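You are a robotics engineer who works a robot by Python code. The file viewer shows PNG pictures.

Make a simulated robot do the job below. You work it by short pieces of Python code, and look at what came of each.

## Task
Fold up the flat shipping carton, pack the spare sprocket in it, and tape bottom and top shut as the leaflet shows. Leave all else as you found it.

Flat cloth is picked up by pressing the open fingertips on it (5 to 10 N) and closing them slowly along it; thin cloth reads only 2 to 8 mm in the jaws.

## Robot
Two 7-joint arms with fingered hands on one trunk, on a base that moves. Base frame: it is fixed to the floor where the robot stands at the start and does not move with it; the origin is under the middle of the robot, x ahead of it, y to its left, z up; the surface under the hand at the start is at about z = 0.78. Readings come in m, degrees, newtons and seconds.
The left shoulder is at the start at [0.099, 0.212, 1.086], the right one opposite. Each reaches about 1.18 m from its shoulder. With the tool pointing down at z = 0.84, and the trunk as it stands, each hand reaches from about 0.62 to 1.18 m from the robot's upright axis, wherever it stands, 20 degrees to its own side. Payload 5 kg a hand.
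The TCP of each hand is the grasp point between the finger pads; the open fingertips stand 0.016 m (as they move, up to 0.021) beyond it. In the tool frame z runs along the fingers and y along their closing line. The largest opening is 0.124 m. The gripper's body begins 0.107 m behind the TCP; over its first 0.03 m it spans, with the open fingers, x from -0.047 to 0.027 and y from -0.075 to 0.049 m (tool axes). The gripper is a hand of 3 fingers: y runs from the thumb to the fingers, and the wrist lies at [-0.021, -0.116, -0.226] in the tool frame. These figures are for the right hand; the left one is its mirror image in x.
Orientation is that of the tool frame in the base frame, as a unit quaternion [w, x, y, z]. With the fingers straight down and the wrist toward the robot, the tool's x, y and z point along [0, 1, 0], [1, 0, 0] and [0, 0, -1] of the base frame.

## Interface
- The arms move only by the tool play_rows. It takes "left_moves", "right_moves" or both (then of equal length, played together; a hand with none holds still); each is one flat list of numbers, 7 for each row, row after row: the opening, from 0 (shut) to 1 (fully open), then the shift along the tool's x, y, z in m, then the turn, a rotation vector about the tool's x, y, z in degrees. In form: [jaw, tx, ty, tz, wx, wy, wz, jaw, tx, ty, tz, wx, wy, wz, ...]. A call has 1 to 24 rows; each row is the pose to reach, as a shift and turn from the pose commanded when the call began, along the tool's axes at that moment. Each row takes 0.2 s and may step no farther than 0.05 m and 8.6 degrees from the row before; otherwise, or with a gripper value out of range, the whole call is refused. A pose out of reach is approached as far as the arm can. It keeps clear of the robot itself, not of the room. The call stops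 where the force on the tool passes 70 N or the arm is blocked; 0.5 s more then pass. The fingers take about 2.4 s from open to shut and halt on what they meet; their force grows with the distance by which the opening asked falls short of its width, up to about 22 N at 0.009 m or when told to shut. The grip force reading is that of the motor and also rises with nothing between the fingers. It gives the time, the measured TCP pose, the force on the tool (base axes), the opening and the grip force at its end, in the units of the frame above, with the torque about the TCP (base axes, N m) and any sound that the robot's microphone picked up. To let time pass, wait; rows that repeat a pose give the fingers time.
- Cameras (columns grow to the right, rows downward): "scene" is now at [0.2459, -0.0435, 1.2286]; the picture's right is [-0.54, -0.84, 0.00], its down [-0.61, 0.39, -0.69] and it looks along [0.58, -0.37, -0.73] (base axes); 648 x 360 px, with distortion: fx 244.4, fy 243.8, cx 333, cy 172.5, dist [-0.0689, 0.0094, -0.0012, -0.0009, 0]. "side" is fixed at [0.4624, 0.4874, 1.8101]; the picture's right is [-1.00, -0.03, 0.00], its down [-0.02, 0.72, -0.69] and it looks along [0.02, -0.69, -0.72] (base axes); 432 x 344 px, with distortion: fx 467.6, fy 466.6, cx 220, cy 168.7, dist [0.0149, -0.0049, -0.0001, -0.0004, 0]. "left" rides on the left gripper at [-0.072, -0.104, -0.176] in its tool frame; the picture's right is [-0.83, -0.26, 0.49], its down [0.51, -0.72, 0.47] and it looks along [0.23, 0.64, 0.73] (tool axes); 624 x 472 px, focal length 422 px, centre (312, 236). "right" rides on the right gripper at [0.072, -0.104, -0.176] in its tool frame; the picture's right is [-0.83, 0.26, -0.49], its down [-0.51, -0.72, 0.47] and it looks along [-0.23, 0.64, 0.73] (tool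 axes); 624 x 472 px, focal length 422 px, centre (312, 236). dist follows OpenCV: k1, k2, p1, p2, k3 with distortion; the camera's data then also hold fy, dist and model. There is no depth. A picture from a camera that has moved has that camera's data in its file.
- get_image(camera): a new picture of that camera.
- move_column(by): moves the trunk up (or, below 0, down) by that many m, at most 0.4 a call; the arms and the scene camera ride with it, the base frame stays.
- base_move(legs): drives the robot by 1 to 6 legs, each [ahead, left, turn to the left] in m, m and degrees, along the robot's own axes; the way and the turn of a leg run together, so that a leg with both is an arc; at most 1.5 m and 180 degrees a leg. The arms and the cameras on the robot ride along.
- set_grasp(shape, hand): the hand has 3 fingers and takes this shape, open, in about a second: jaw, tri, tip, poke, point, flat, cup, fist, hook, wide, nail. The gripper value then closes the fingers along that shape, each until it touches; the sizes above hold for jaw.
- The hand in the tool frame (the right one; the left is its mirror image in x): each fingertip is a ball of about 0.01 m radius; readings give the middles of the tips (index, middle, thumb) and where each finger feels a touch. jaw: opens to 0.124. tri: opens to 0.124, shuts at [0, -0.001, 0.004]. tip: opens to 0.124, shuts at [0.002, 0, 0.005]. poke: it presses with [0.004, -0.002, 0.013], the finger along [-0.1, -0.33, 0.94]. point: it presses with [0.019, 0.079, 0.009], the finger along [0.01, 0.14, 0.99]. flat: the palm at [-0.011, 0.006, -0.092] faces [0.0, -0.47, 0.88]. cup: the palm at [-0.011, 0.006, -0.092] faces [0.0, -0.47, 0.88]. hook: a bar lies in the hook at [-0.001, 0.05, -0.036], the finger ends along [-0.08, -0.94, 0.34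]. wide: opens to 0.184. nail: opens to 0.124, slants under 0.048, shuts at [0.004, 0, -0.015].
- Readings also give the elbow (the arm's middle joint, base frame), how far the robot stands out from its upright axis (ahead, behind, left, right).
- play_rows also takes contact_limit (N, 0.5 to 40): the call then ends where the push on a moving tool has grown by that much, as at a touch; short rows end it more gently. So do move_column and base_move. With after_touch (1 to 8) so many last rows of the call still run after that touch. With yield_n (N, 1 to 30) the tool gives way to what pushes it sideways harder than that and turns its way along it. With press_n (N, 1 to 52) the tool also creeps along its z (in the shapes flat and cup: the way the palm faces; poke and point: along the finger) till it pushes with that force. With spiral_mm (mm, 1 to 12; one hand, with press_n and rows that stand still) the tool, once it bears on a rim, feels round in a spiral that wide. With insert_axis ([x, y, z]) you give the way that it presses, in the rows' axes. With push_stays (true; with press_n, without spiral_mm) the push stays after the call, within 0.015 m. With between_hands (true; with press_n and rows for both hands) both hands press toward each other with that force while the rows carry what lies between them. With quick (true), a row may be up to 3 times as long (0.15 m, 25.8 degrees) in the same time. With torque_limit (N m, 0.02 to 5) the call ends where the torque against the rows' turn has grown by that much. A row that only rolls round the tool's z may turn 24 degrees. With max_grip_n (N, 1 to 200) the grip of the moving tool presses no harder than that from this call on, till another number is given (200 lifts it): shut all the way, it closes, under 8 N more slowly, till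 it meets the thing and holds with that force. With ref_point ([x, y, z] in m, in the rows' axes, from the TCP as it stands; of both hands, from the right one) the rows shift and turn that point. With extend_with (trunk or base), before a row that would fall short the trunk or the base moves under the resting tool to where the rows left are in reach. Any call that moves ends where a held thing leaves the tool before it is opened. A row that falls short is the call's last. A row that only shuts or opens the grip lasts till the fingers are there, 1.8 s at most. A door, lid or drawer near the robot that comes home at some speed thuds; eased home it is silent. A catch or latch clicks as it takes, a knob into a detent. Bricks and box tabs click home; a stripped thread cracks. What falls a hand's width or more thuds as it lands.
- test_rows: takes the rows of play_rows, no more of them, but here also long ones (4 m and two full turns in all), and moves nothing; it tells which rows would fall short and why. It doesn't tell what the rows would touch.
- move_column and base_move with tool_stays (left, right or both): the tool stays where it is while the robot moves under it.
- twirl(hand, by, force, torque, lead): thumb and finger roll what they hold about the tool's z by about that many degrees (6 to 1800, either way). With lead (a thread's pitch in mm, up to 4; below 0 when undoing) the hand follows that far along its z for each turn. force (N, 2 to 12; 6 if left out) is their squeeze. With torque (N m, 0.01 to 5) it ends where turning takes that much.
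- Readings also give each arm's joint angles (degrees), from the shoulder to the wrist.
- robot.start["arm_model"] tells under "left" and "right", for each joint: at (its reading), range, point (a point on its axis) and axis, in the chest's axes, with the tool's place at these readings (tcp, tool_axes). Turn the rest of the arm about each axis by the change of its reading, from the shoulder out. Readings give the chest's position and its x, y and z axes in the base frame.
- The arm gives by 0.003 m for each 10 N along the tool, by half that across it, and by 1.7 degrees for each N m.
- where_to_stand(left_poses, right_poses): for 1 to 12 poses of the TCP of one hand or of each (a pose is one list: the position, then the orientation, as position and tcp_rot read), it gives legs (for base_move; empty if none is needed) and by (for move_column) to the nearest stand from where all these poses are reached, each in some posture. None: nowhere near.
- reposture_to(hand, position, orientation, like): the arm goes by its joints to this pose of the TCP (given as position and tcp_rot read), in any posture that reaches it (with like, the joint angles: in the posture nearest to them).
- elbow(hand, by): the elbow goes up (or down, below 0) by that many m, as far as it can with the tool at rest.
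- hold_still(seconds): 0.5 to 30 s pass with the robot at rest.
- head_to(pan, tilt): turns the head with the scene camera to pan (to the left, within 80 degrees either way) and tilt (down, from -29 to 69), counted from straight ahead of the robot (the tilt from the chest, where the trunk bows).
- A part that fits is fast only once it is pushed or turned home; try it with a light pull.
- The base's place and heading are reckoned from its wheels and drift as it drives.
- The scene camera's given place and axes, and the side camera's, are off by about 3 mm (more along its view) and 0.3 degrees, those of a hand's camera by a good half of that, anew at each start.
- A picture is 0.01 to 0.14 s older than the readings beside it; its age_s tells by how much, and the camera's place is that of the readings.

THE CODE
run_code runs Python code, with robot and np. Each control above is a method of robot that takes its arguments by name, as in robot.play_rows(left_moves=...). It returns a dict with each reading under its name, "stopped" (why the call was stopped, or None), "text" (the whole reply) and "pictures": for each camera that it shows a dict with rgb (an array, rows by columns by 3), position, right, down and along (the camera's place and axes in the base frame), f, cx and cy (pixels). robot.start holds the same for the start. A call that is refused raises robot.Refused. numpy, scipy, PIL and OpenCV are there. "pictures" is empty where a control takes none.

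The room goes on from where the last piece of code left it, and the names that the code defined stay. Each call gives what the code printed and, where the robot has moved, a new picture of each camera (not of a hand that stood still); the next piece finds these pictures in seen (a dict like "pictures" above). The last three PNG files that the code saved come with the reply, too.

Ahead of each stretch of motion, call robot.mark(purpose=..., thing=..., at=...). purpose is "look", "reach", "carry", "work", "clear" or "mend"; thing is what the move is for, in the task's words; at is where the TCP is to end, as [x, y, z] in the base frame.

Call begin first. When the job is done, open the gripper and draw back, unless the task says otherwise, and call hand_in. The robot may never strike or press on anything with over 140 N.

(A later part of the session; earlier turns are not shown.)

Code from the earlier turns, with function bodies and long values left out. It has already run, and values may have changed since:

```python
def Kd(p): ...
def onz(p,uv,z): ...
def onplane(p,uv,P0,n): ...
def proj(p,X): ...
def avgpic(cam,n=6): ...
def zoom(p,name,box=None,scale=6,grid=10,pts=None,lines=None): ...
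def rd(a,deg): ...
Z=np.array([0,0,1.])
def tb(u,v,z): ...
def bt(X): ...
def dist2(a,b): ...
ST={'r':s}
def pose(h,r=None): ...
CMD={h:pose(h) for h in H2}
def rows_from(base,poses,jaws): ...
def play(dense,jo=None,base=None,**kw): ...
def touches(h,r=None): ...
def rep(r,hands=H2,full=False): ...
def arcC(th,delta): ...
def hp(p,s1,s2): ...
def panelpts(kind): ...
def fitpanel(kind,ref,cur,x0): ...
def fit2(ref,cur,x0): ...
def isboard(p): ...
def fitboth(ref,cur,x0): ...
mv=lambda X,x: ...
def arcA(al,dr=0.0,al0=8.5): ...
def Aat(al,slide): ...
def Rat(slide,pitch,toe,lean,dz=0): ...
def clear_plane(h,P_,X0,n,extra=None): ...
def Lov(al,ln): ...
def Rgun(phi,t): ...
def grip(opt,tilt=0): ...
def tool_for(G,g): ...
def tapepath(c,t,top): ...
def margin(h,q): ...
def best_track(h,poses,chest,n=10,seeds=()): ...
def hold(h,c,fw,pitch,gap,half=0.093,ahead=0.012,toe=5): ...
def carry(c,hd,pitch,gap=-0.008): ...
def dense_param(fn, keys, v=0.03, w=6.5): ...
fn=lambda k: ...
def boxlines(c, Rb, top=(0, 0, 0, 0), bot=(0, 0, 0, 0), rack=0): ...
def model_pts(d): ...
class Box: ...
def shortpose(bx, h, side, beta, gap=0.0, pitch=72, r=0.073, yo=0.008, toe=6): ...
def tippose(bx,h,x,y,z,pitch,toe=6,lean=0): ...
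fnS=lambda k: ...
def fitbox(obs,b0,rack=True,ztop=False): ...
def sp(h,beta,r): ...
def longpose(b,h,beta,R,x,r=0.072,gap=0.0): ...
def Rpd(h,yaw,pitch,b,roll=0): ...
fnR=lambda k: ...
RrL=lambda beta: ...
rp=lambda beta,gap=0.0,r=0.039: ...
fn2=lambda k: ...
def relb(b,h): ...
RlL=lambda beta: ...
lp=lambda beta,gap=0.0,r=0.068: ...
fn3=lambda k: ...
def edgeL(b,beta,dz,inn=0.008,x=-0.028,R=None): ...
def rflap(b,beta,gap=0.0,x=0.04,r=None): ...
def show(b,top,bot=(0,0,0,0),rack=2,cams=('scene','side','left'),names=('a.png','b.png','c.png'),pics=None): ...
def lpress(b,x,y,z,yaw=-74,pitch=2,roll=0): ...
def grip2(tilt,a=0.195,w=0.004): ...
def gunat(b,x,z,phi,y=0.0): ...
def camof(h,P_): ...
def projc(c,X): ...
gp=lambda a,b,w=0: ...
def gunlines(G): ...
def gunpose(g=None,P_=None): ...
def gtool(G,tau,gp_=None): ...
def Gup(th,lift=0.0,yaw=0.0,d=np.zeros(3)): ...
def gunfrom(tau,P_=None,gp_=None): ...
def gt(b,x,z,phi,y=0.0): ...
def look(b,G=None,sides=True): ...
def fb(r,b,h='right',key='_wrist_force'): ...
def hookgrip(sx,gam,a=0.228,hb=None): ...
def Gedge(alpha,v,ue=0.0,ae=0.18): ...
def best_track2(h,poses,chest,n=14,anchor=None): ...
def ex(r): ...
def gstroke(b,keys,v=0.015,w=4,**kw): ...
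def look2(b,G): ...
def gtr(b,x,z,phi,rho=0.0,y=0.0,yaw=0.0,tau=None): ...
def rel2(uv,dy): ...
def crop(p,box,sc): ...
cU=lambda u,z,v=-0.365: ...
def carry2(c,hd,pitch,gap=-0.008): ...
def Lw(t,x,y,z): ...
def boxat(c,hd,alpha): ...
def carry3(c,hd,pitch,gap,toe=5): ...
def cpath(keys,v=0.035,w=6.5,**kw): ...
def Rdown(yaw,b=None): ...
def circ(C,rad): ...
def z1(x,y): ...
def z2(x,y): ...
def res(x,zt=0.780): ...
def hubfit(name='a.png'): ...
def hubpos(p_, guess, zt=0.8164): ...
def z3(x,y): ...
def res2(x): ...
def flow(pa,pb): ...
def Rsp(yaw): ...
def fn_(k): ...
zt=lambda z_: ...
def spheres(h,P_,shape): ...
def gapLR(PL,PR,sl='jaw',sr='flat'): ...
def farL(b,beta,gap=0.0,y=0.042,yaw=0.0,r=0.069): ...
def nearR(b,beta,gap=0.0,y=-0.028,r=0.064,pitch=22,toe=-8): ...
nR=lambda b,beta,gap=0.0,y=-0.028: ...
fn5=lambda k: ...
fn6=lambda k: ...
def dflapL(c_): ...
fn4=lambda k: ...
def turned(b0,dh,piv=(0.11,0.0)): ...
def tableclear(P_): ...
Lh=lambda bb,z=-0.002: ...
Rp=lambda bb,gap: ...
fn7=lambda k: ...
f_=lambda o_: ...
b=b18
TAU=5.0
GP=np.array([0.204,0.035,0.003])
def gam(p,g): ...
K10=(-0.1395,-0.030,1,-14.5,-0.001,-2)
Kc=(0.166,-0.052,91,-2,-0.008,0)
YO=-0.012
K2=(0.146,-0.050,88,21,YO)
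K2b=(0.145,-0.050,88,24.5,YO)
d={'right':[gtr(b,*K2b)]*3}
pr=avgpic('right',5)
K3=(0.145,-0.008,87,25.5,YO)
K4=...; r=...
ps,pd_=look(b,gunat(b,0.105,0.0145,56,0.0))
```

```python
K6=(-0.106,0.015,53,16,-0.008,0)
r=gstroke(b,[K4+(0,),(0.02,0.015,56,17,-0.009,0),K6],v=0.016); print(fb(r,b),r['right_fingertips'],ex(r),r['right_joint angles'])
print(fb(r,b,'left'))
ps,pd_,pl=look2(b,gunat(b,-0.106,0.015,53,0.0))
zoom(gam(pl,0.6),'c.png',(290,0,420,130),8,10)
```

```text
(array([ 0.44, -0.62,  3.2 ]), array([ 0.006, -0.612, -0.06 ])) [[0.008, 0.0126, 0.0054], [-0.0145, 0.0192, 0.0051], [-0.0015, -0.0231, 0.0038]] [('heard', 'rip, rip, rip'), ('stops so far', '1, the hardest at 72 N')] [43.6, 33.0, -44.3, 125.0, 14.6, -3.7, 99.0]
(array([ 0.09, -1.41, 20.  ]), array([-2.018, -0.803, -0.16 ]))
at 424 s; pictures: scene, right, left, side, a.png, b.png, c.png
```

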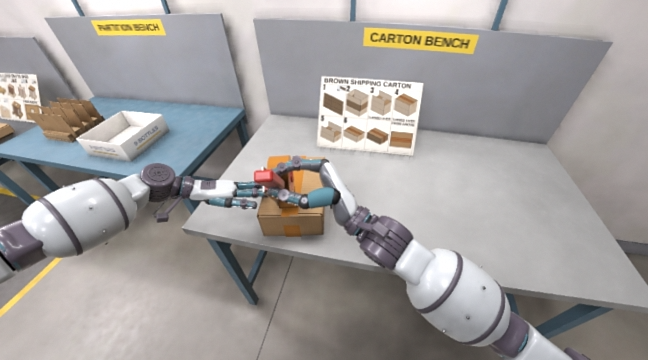

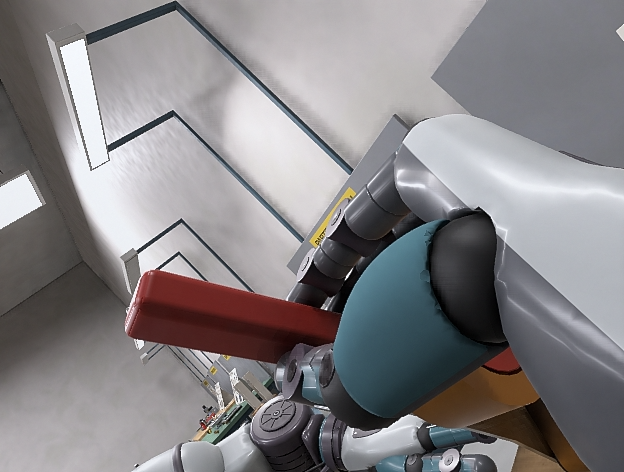

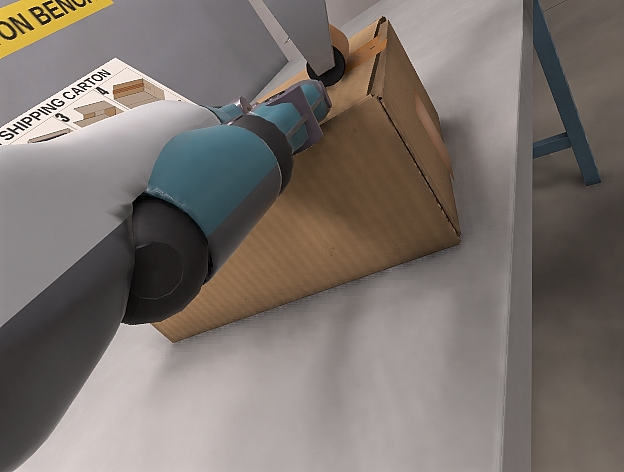

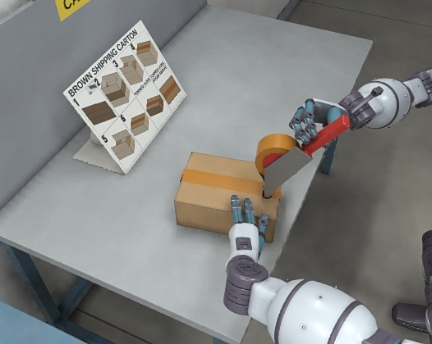

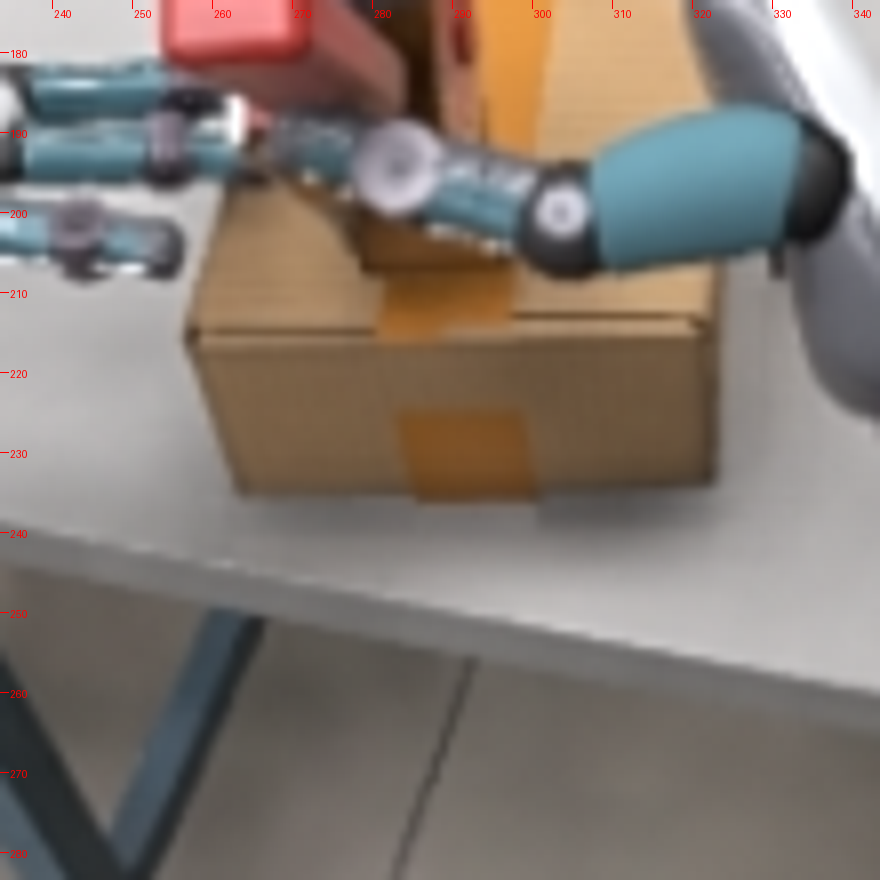

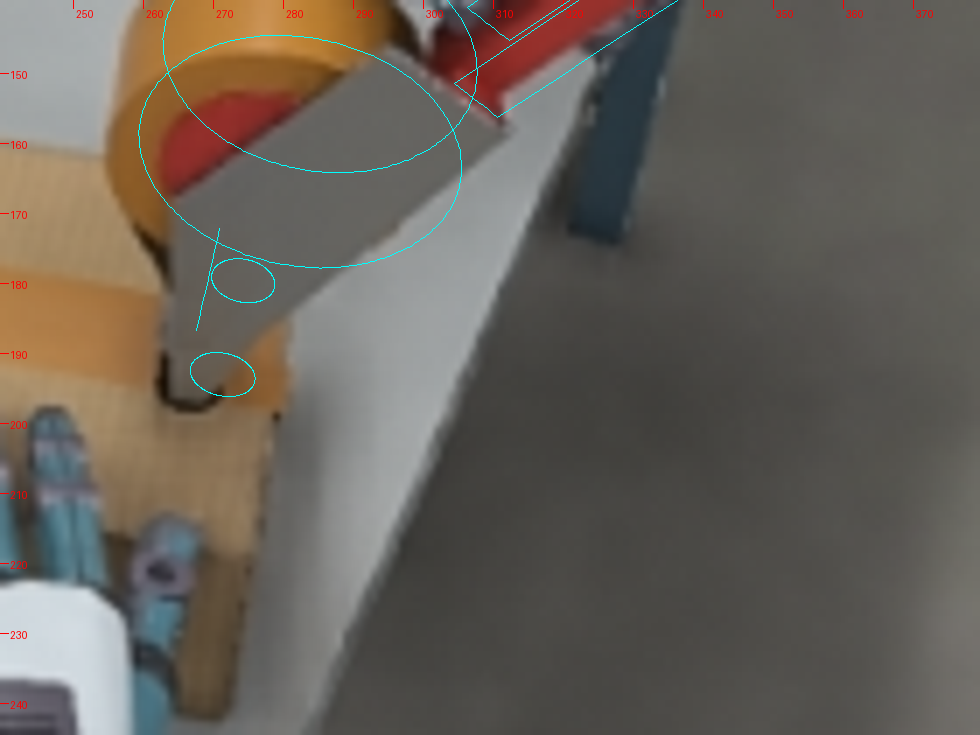

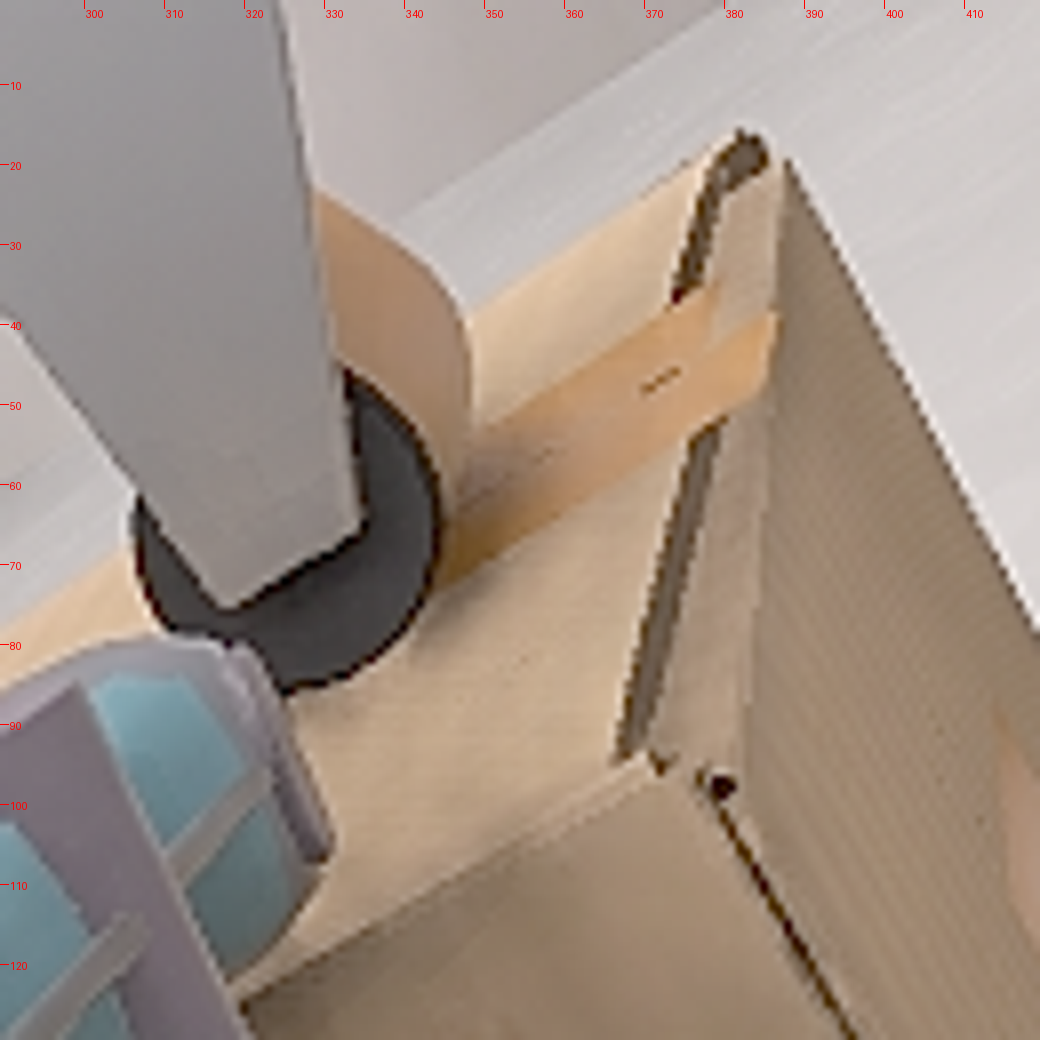

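```python
X=onplane(pl,np.array([325.2,66.5]),b.P(0,0.027,0),b.y); print('roller',np.round(b.inv(X),4))
for uv in ((371,75),(377,40)): print('flap end',np.round(b.inv(onz(pl,np.array(uv,float),b.top+0.003)),4))
for uv,yy in (((381.5,98.8),0.089),((387.5,19),-0.089)): print('wall top',np.round(b.inv(onplane(pl,np.array(uv,float),b.P(0,yy,0),b.y)),4))
pT,RT=pose('right'); pin=pT+RT@np.array([0,0,0.004]); print('pinch',np.round(b.inv(pin),4),'cmd',np.round(b.inv(CMD['right'][0]+CMD['right'][1]@np.array([0,0,0.004])),4))
dd_=b.inv(pin)-b.inv(X); L_=np.hypot(dd_[0],dd_[2]); print('len',L_,np.hypot(*GP[:2]),'angle',np.degrees(np.arctan2(dd_[2],-dd_[0]))-np.degrees(np.arctan2(GP[1],GP[0])))
```

```text
roller [-0.1026  0.027   0.016 ]
flap end [-0.1304  0.0539  0.003 ]
flap end [-0.128  -0.0254  0.003 ]
wall top [-0.1371  0.089  -0.0013]
wall top [-0.1316 -0.089   0.0011]
pinch [-0.1981 -0.0037  0.2031] cmd [-0.2008 -0.005   0.199 ]
len 0.21012616564487518 0.2069806754264755 angle 53.22703481675282
at 424 s; pictures: none, as the robot has not moved
```

```python
K8=(-0.154,0.006,2,-14.5,0.002,-2)
keys=[K6,(-0.122,0.015,52,16,-0.008,0),(-0.123,0.015,42,10,-0.007,0),(-0.123,0.015,27,1,-0.005,0),(-0.124,0.015,12,-6,-0.003,-1),(-0.138,0.018,6,-10.5,-0.001,-1.5),(-0.151,0.013,3,-14,0.001,-2),K8]
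print([tableclear(gtr(b,*k)) for k in keys])
d=dense_param(lambda k:{'right':gtr(b,*k)},keys,0.022,5.0); print(len(d['right']))
tr=robot.test_rows(right_moves=rows_from(CMD['right'],d['right'][:24],[0]*len(d['right'][:24])))['text']; print(tr[:200])
if tr.startswith('every row'):
    r=play(d,None,{'right':CMD['right']}); print(fb(r,b),r['right_fingertips'],ex(r),r['right_joint angles'],dist2(pose('right'),CMD['right'])); print(fb(r,b,'left'))
    pl=avgpic('left',6); ps=avgpic('scene',8); pd_=avgpic('side',8)
    zoom(gam(pl,0.6),'c.png',(350,0,470,130),8,10)
    zoom(gam(ps,0.7),'a.png',(255,195,325,245),14,5)
    zoom(gam(pd_,0.7),'b.png',(262,170,312,215),20,5)
```

```text
[0.185, 0.189, 0.155, 0.104, 0.062, 0.058, 0.058, 0.055]
19
every row is in reach
right fingertips at the last pose, as now bent (base frame): [[0.098, -0.256, 0.943], [0.119, -0.259, 0.953], [0.114, -0.261, 0.909]]
(array([-0.8 , -0.07, -3.2 ]), array([-0.004,  0.357,  0.   ])) [[0.008, 0.0152, 0.0062], [-0.0144, 0.0062, -0.0007], [0.0092, -0.0237, 0.0046]] [('heard', 'rip'), ('stops so far', '1, the hardest at 72 N')] [33.5, 27.8, -45.5, 108.3, -24.8, 58.0, 55.3] (np.float64(0.0039098034577489844), np.float64(1.1545352316786375))
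(array([-0.75, -1.28, 21.  ]), array([-1.984, -0.868, -0.12 ]))
at 429 s; pictures: scene, right, left, side, c.png, a.png, b.png
```

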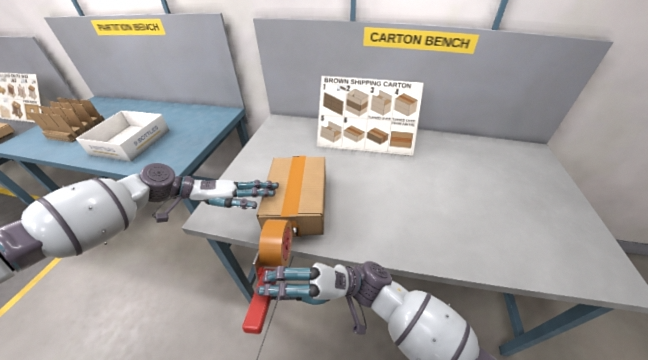

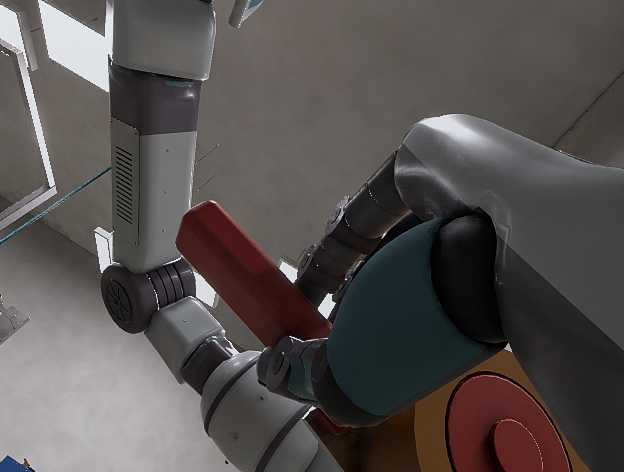

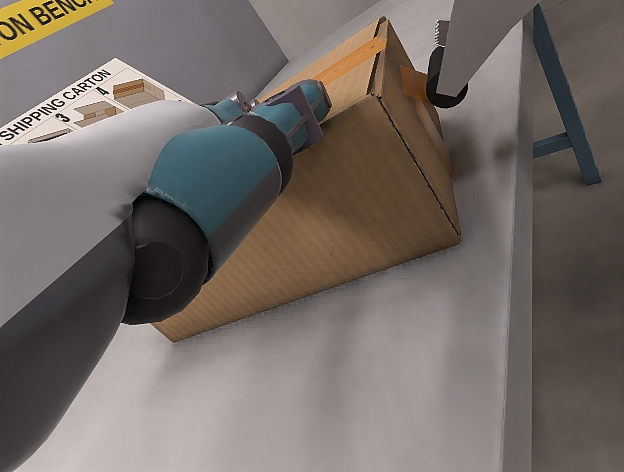

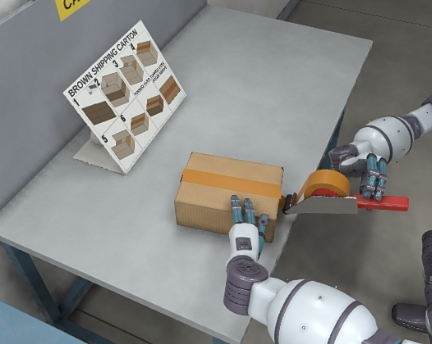

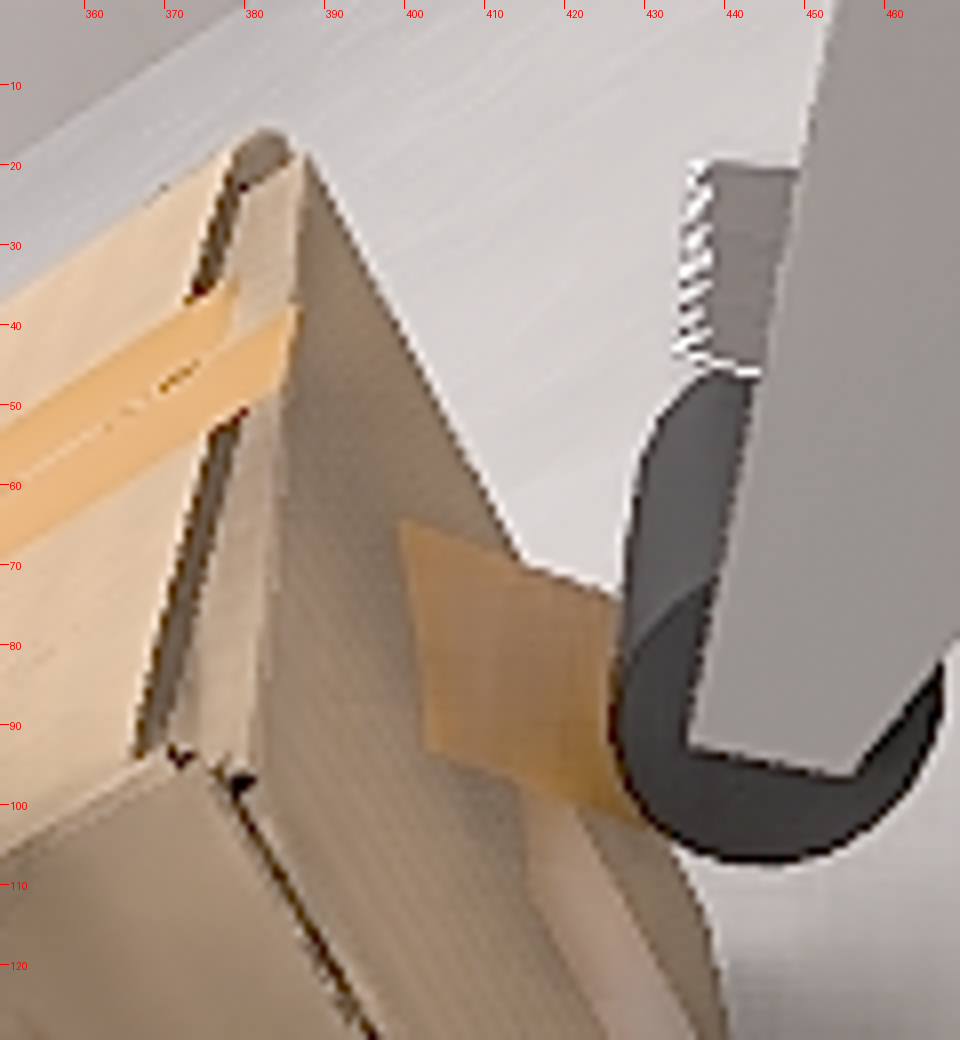

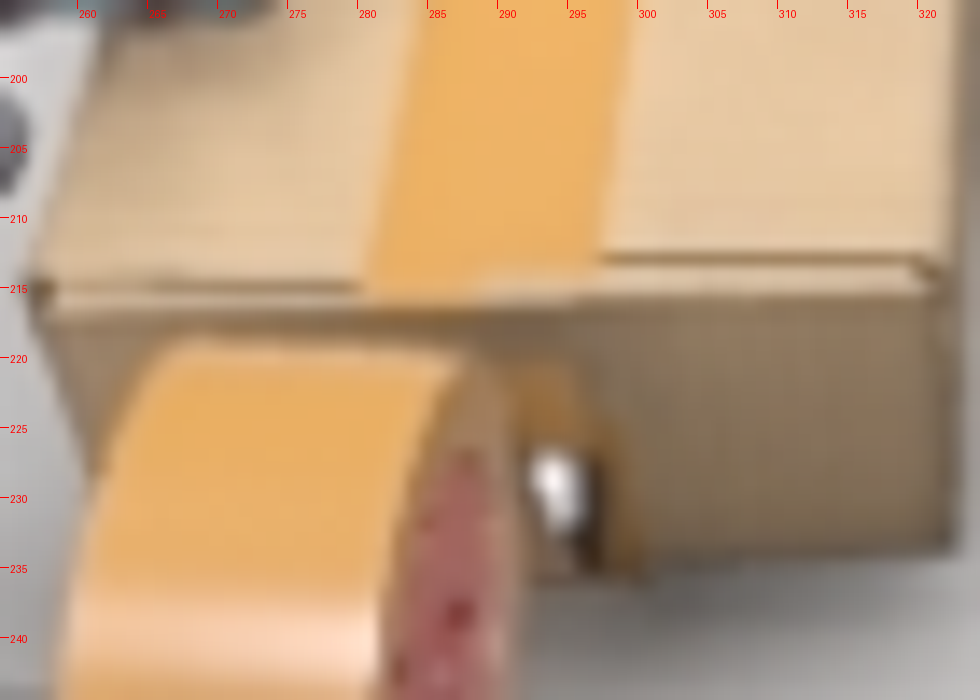

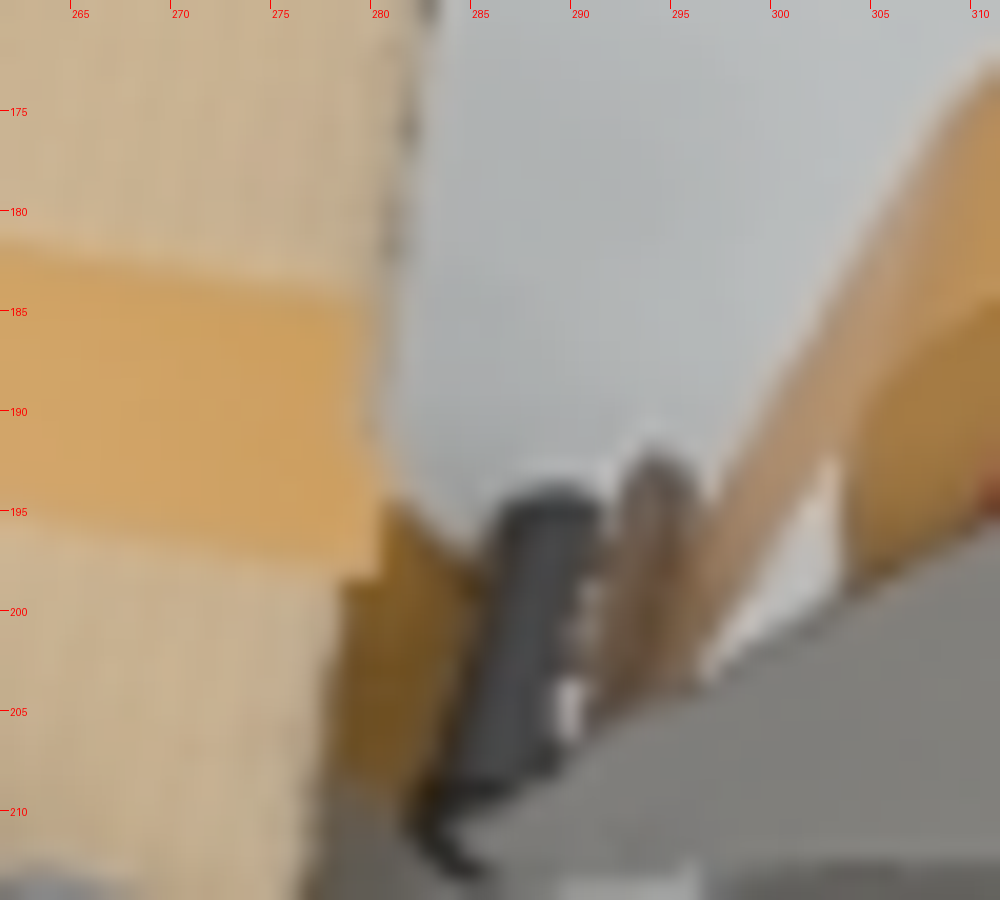

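```python
for yy in (0.025,0.028,0.031):
    X=onplane(pl,np.array([446.6,87.3]),b.P(0,yy,0),b.y); print('roller',np.round(b.inv(X),4))
X=onplane(pl,np.array([446.6,87.3]),b.P(0,0.028,0),b.y)
pT,RT=pose('right'); pin=pT+RT@np.array([0,0,0.004]); print('pinch',np.round(b.inv(pin),4),'cmd',np.round(b.inv(CMD['right'][0]+CMD['right'][1]@np.array([0,0,0.004])),4))
dd_=b.inv(pin)-b.inv(X); L_=np.hypot(dd_[0],dd_[2]); print('len',L_,np.hypot(*GP[:2]),'angle',np.degrees(np.arctan2(dd_[2],-dd_[0]))-np.degrees(np.arctan2(GP[1],GP[0])))
print(ST['r']['right_touch'],ST['r']['right_gripper_force'],ST['r']['right_width'])
for t in ST['r']['right_touch']:
    if t is not None: print(np.round(RT.T@(np.array(t)-pT),4) if np.linalg.norm(t)>0.3 else t)
Gn=gunat(b,-0.163,-0.024,11,0.003)
zoom(pd_,'a.png',(265,140,420,235),6.5,10,lines=gunlines(Gn))
pr=avgpic('right',5); zoom(gam(pr,0.6),'b.png',(160,180,624,472),2.2,20)
```

```text
roller [-0.1593  0.025  -0.0357]
roller [-0.1596  0.028  -0.0347]
roller [-0.1599  0.031  -0.0336]
pinch [-0.3541  0.0136  0.0508] cmd [-0.3564  0.0121  0.0481]
len 0.21244184152363974 0.2069806754264755 angle 13.988791572489816
[[0.0106, 0.0103, 0.006], [-0.0104, -0.0003, 0.0018], [0.0062, -0.017, 0.0043]] 22.3 0.0128
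[0.0106, 0.0103, 0.006]
[-0.0104, -0.0003, 0.0018]
[0.0062, -0.017, 0.0043]
at 429 s; pictures: a.png, b.png
```

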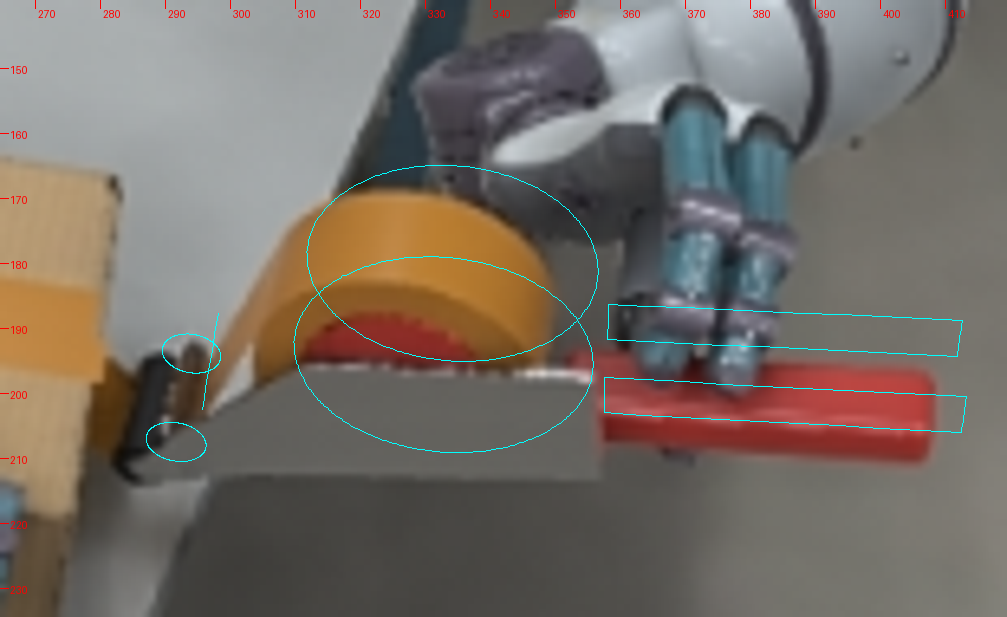

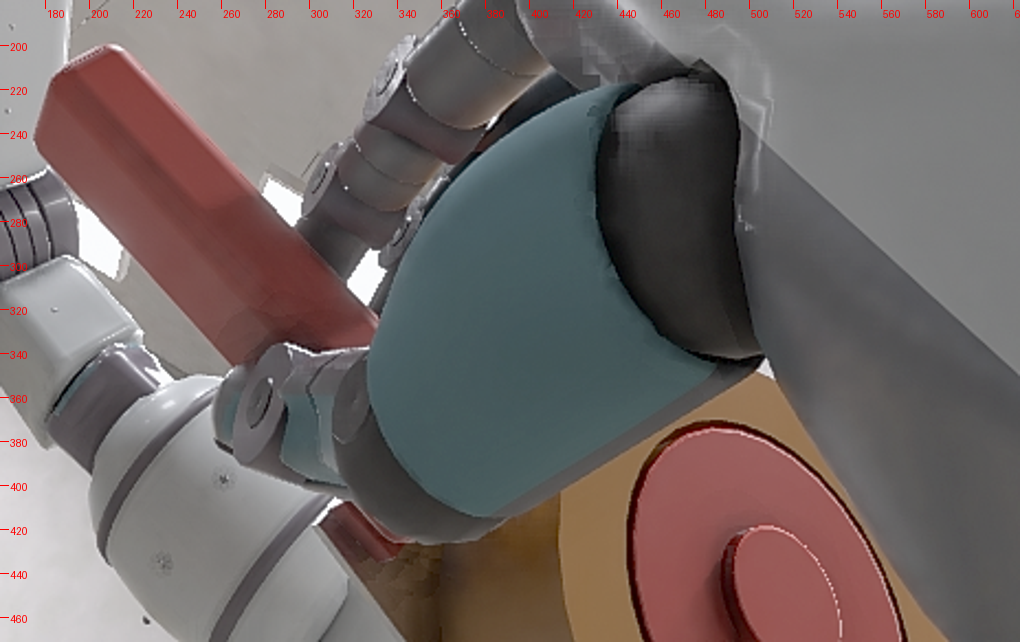

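```python
ps=avgpic('scene',12); g=ps['rgb'].astype(float).mean(2)
Es=[]
for u0 in (250,280,300,325,400,430,460,500):
    v0=int(round(proj(ps,tb(0,bt(onz(ps,np.array([u0,255.]),0.78))[1],0.78))[1]))
    col=g[v0-6:v0+12,u0-1:u0+2].mean(1); dcol=np.diff(col); i=int(np.argmin(dcol[:14])); 
    w_=np.clip(-dcol[max(0,i-1):i+2],0,None); vv=v0-6+0.5+np.sum(w_*np.arange(max(0,i-1),i+2))/w_.sum()
    Es.append(np.round(bt(onz(ps,np.array([u0,vv]),0.78)),3).tolist())
print(Es)
def clr(P_,ue=-0.016):
    m=[]
    for c_,r_ in spheres('right',P_,'jaw'):
        q_=bt(c_); m.append(np.hypot(max(0,ue-q_[0]),max(0,q_[2]-0.78))-r_)
    return round(float(min(m)),3)
def hp(xp,zp,phv,y=0.002,yaw=-2,roll=0.0):
    # pinch at (xp,zp) ; virtual gun angle phv ; y of roller ; roll about gun's pinch-roller line lifts the wrist
    t=rd(Z,yaw)@(-b.x); Rv=Rgun(phv,t); pin=b.P(-0.148,y,0)+t*(-0.148-xp)+Z*zp+Rv[:,2]*0.003
    Rv=rd(t,roll)@Rv; R=Rv@rd([0,1,0],TAU); return (pin-R@np.array([0,0,0.004]),R)
print(dist2(hp(-0.3564,0.0481,-12.5),CMD['right']), clr(pose('right')), clr(gtr(b,*K10)))
for sg in (6,-6): print(sg,np.round(bt(spheres('right',hp(-0.35,0.02,-25,roll=sg),'jaw')[2][0]),3))
for yaw in (-2,-4):
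  for roll in (0,5,10):
    print('yaw',yaw,'roll',roll,[(phv,zp,clr(hp(-0.148-np.sqrt(0.2124**2-h_**2)+0.004,zp,phv,yaw=yaw,roll=roll))) for phv,h_,zp in ((-20,0.075,0.035),(-25,0.058,0.018),(-30,0.04,0.0),(-25,0.058,0.045),(-30,0.04,0.03))])
```

```text
[[-0.01, -0.248, 0.78], [0.005, -0.338, 0.78], [-0.013, -0.405, 0.78], [-0.016, -0.479, 0.78], [-0.023, -0.691, 0.78], [-0.026, -0.772, 0.78], [-0.028, -0.853, 0.78], [-0.007, -0.966, 0.78]]
(np.float64(0.0003265676279698444), np.float64(1.5715009634414166e-15)) 0.042 0.014
6 [-0.072 -0.615  0.838]
-6 [-0.074 -0.597  0.791]
yaw -2 roll 0 [(-20, 0.035, 0.016), (-25, 0.018, 0.009), (-30, 0.0, 0.001), (-25, 0.045, 0.026), (-30, 0.03, 0.018)]
yaw -2 roll 5 [(-20, 0.035, 0.029), (-25, 0.018, 0.02), (-30, 0.0, 0.011), (-25, 0.045, 0.041), (-30, 0.03, 0.033)]
yaw -2 roll 10 [(-20, 0.035, 0.045), (-25, 0.018, 0.035), (-30, 0.0, 0.025), (-25, 0.045, 0.058), (-30, 0.03, 0.05)]
yaw -4 roll 0 [(-20, 0.035, 0.023), (-25, 0.018, 0.016), (-30, 0.0, 0.009), (-25, 0.045, 0.032), (-30, 0.03, 0.024)]
yaw -4 roll 5 [(-20, 0.035, 0.035), (-25, 0.018, 0.027), (-30, 0.0, 0.018), (-25, 0.045, 0.046), (-30, 0.03, 0.038)]
yaw -4 roll 10 [(-20, 0.035, 0.05), (-25, 0.018, 0.041), (-30, 0.0, 0.031), (-25, 0.045, 0.063), (-30, 0.03, 0.055)]
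at 429 s; pictures: none, as the robot has not moved
```

```python
HA=(-0.3635,0.032,-28,0.003,-2,6)
keys=[(-0.3564,0.0481,-12.5,0.002,-2,0),(-0.362,0.040,-21,0.003,-2,3),HA]
print([clr(hp(*k),-0.021) for k in keys+[(-0.347,0.032,-29,0.003,-2,6),(-0.345,0.012,-28,0.003,-2,7)]])
d=dense_param(lambda k:{'right':hp(*k)},keys,0.012,3.5); print(len(d['right']))
tr=robot.test_rows(right_moves=rows_from(CMD['right'],d['right']+[hp(-0.345,0.012,-28,0.003,-2,7)],[0]*(len(d['right'])+1)))['text']; print(tr[:200])
if tr.startswith('every row'):
    r=play(d,None,{'right':CMD['right']}); print(fb(r,b),r['right_fingertips'],r['right_touch'],ex(r),r['right_joint angles'],dist2(pose('right'),CMD['right'])); print(fb(r,b,'left'))
    pl=avgpic('left',6); ps=avgpic('scene',8); pd_=avgpic('side',8)
    zoom(gam(pl,0.6),'c.png',(350,0,470,130),8,10)
    zoom(gam(ps,0.7),'a.png',(235,190,415,340),5.5,10)
    zoom(gam(pd_,0.7),'b.png',(262,130,420,235),6.5,10)
```

```text
[0.036, 0.037, 0.041, 0.032, 0.017]
6
every row is in reach
right fingertips at the last pose, as now bent (base frame): [[0.106, -0.255, 0.906], [0.13, -0.266, 0.908], [0.122, -0.265, 0.87]]
(array([ 0.,  0., -4.]), array([-0.026,  0.414,  0.02 ])) [[0.0094, 0.015, 0.006], [-0.0146, 0.0067, 0.0], [0.0069, -0.0238, 0.0039]] [[0.011, 0.009, 0.0061], [-0.0119, 0.0, -0.0003], [0.0038, -0.0174, 0.005]] [('stops so far', '1, the hardest at 72 N')] [38.1, 30.4, -47.9, 109.7, -34.1, 59.6, 51.4] (np.float64(0.002767847864550879), np.float64(1.0334720848055134))
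(array([-0.42, -1.42, 20.8 ]), array([-1.97 , -0.834, -0.19 ]))
at 430 s; pictures: scene, right, left, side, c.png, a.png, b.png
```

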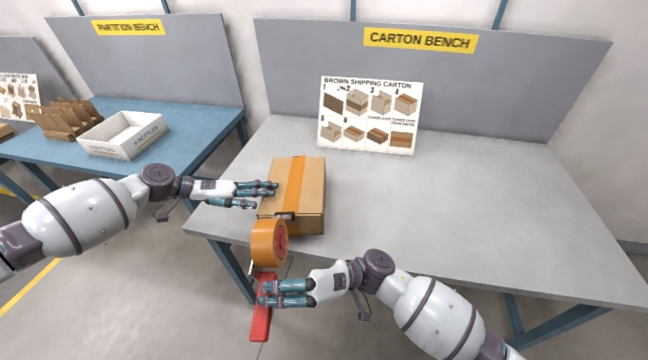

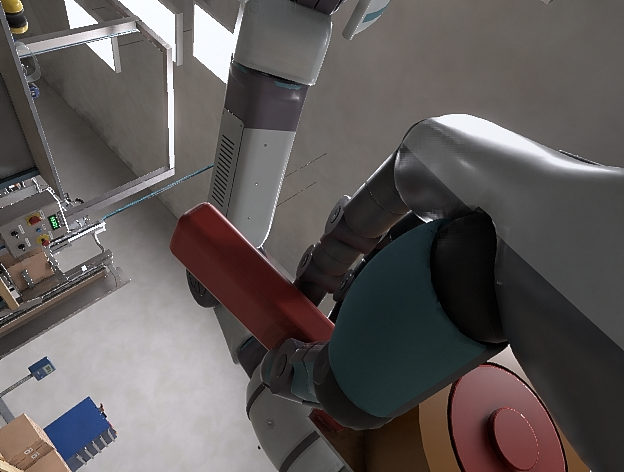

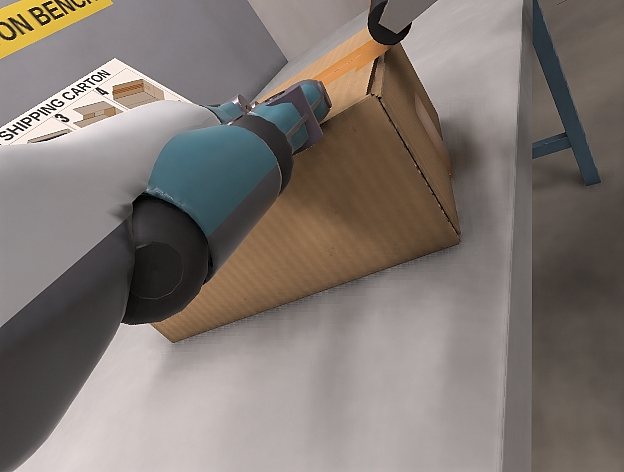

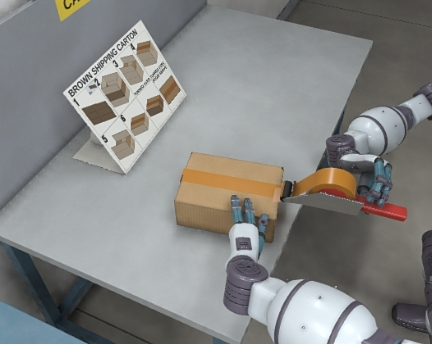

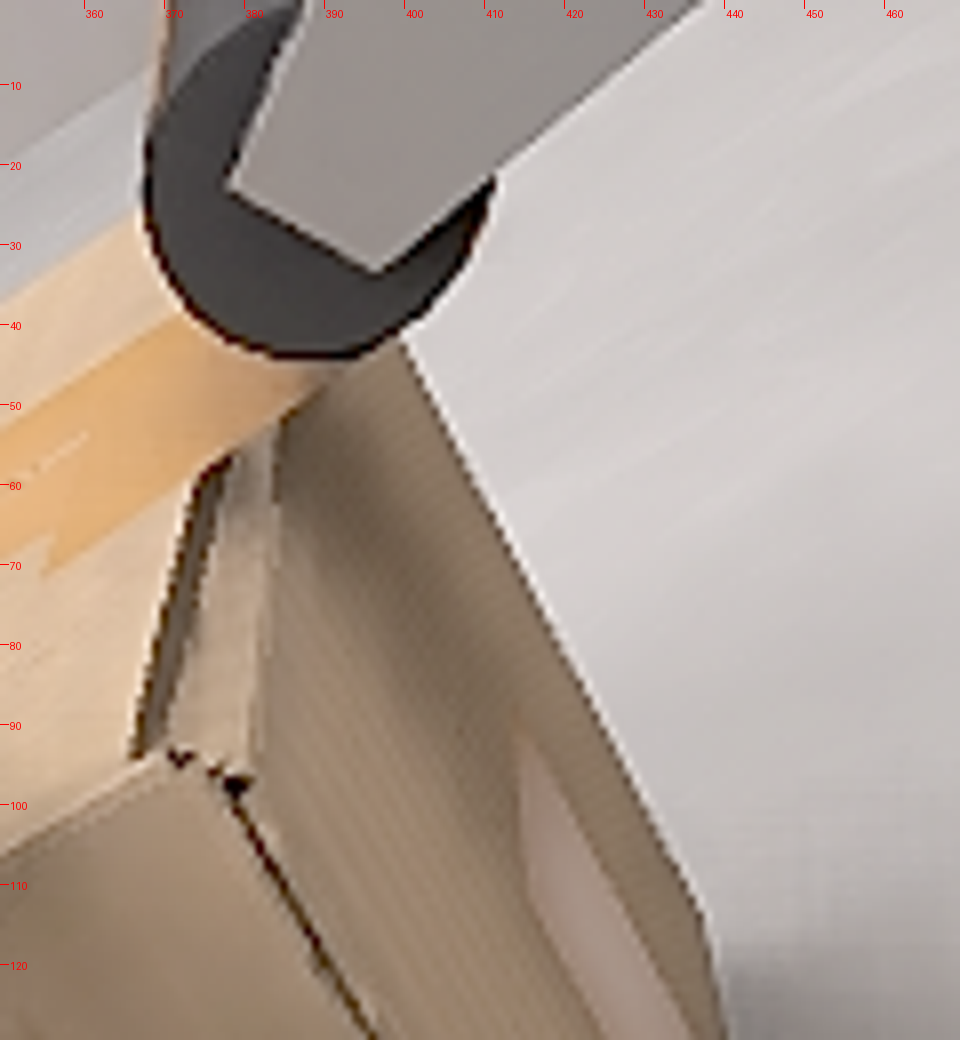

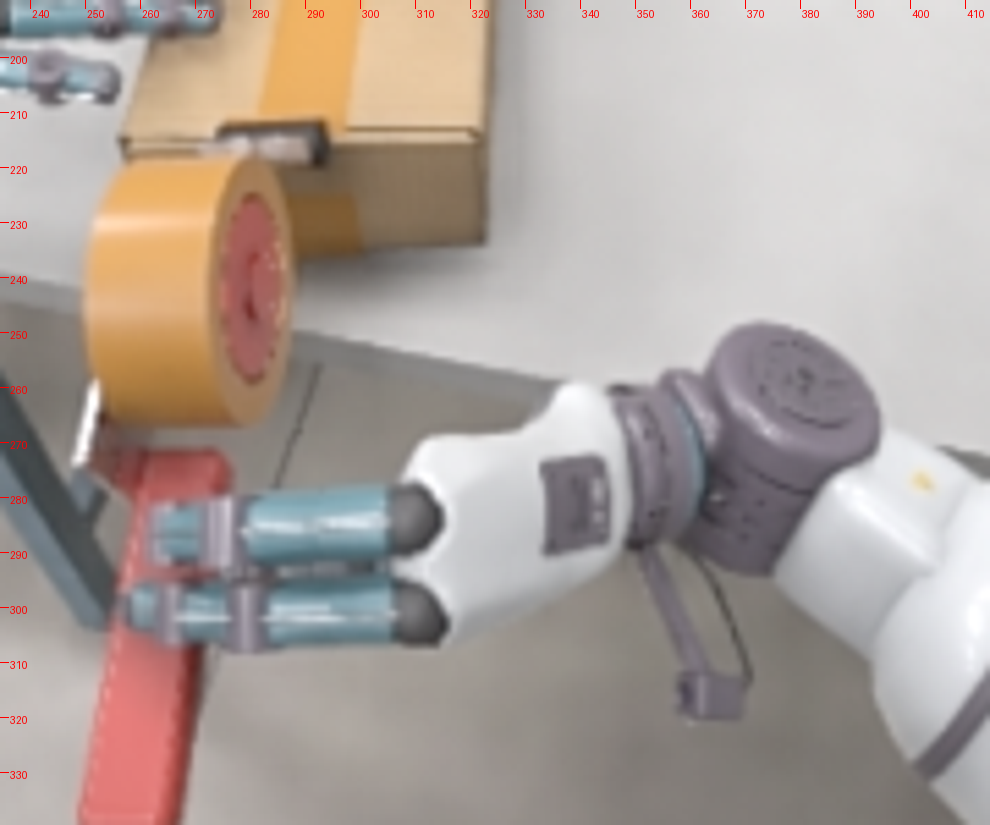

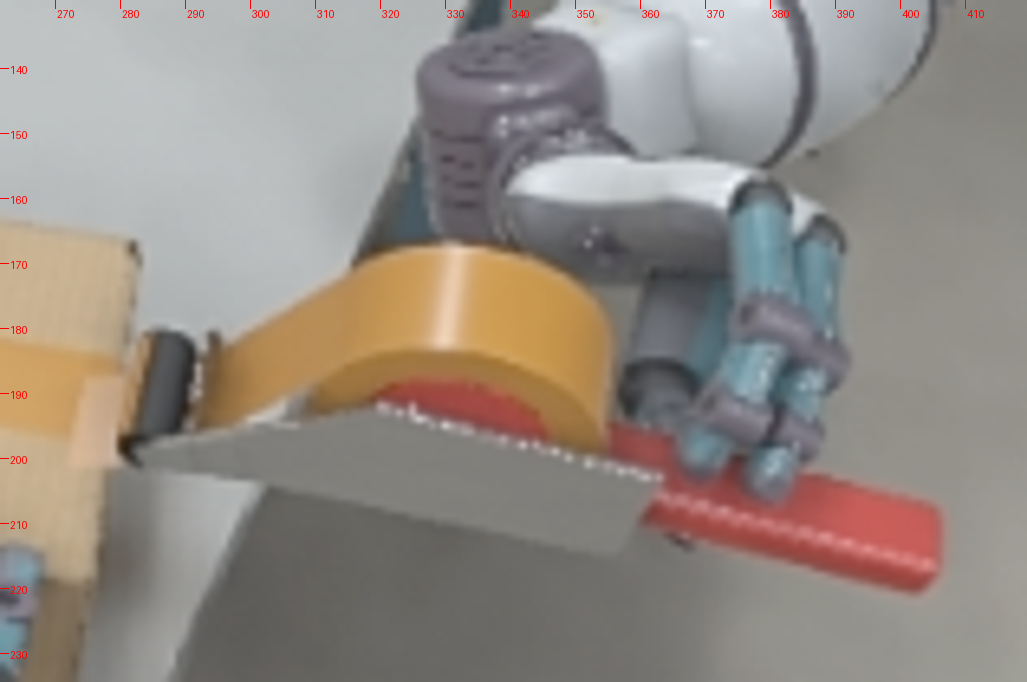

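```python
X=onplane(pl,np.array([389.4,22.6]),b.P(0,0.036,0),b.y); print('roller',np.round(b.inv(X),4))
pT,RT=pose('right'); pin=pT+RT@np.array([0,0,0.004]); print('pinch',np.round(b.inv(pin),4))
dd_=b.inv(pin)-b.inv(X); L_=np.hypot(dd_[0],dd_[2]); print('len',L_,'angle',np.degrees(np.arctan2(dd_[2],-dd_[0]))-np.degrees(np.arctan2(GP[1],GP[0])))
zr=b.inv(X)[2]; print(zr)
HB=(-0.3625,0.0235,-24.5,-0.006,-2,6)
print([clr(hp(*k),-0.021) for k in (HB,(-0.349,0.024,-25,-0.006,-2,6),(-0.345,0.012,-22,-0.006,-2,6))])
if 0.010<zr<0.024:
    d=dense_param(lambda k:{'right':hp(*k)},[HA,HB],0.005,1.5); print(len(d['right']))
    r=play(d,None,{'right':CMD['right']}); print(fb(r,b),r['right_fingertips'],r['right_touch'],ex(r),dist2(pose('right'),CMD['right'])); print(fb(r,b,'left'))
    pl=avgpic('left',6); ps=avgpic('scene',8)
    zoom(gam(pl,0.6),'c.png',(350,0,470,130),8,10)
    zoom(gam(ps,0.7),'a.png',(245,195,335,265),11,10)
```

```text
roller [-0.1491  0.036   0.017 ]
pinch [-0.3613  0.0144  0.0337]
len 0.2128420747405059 angle -5.234918180231541
0.017019707033387066
[0.032, 0.024, 0.012]
4
(array([-0.2 ,  0.47, -3.6 ]), array([-0.002,  0.398, -0.01 ])) [[0.0094, 0.015, 0.006], [-0.0146, 0.0067, 0.0], [0.0068, -0.0236, 0.0043]] [[0.0115, 0.009, 0.006], [-0.0129, 0.001, -0.0002], [0.0029, -0.0172, 0.0039]] [('stops so far', '1, the hardest at 72 N')] (np.float64(0.004189551966292273), np.float64(0.5578939289974368))
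(array([-1.05, -0.83, 19.4 ]), array([-1.976, -0.856, -0.1  ]))
at 431 s; pictures: scene, right, left, side, c.png, a.png
```

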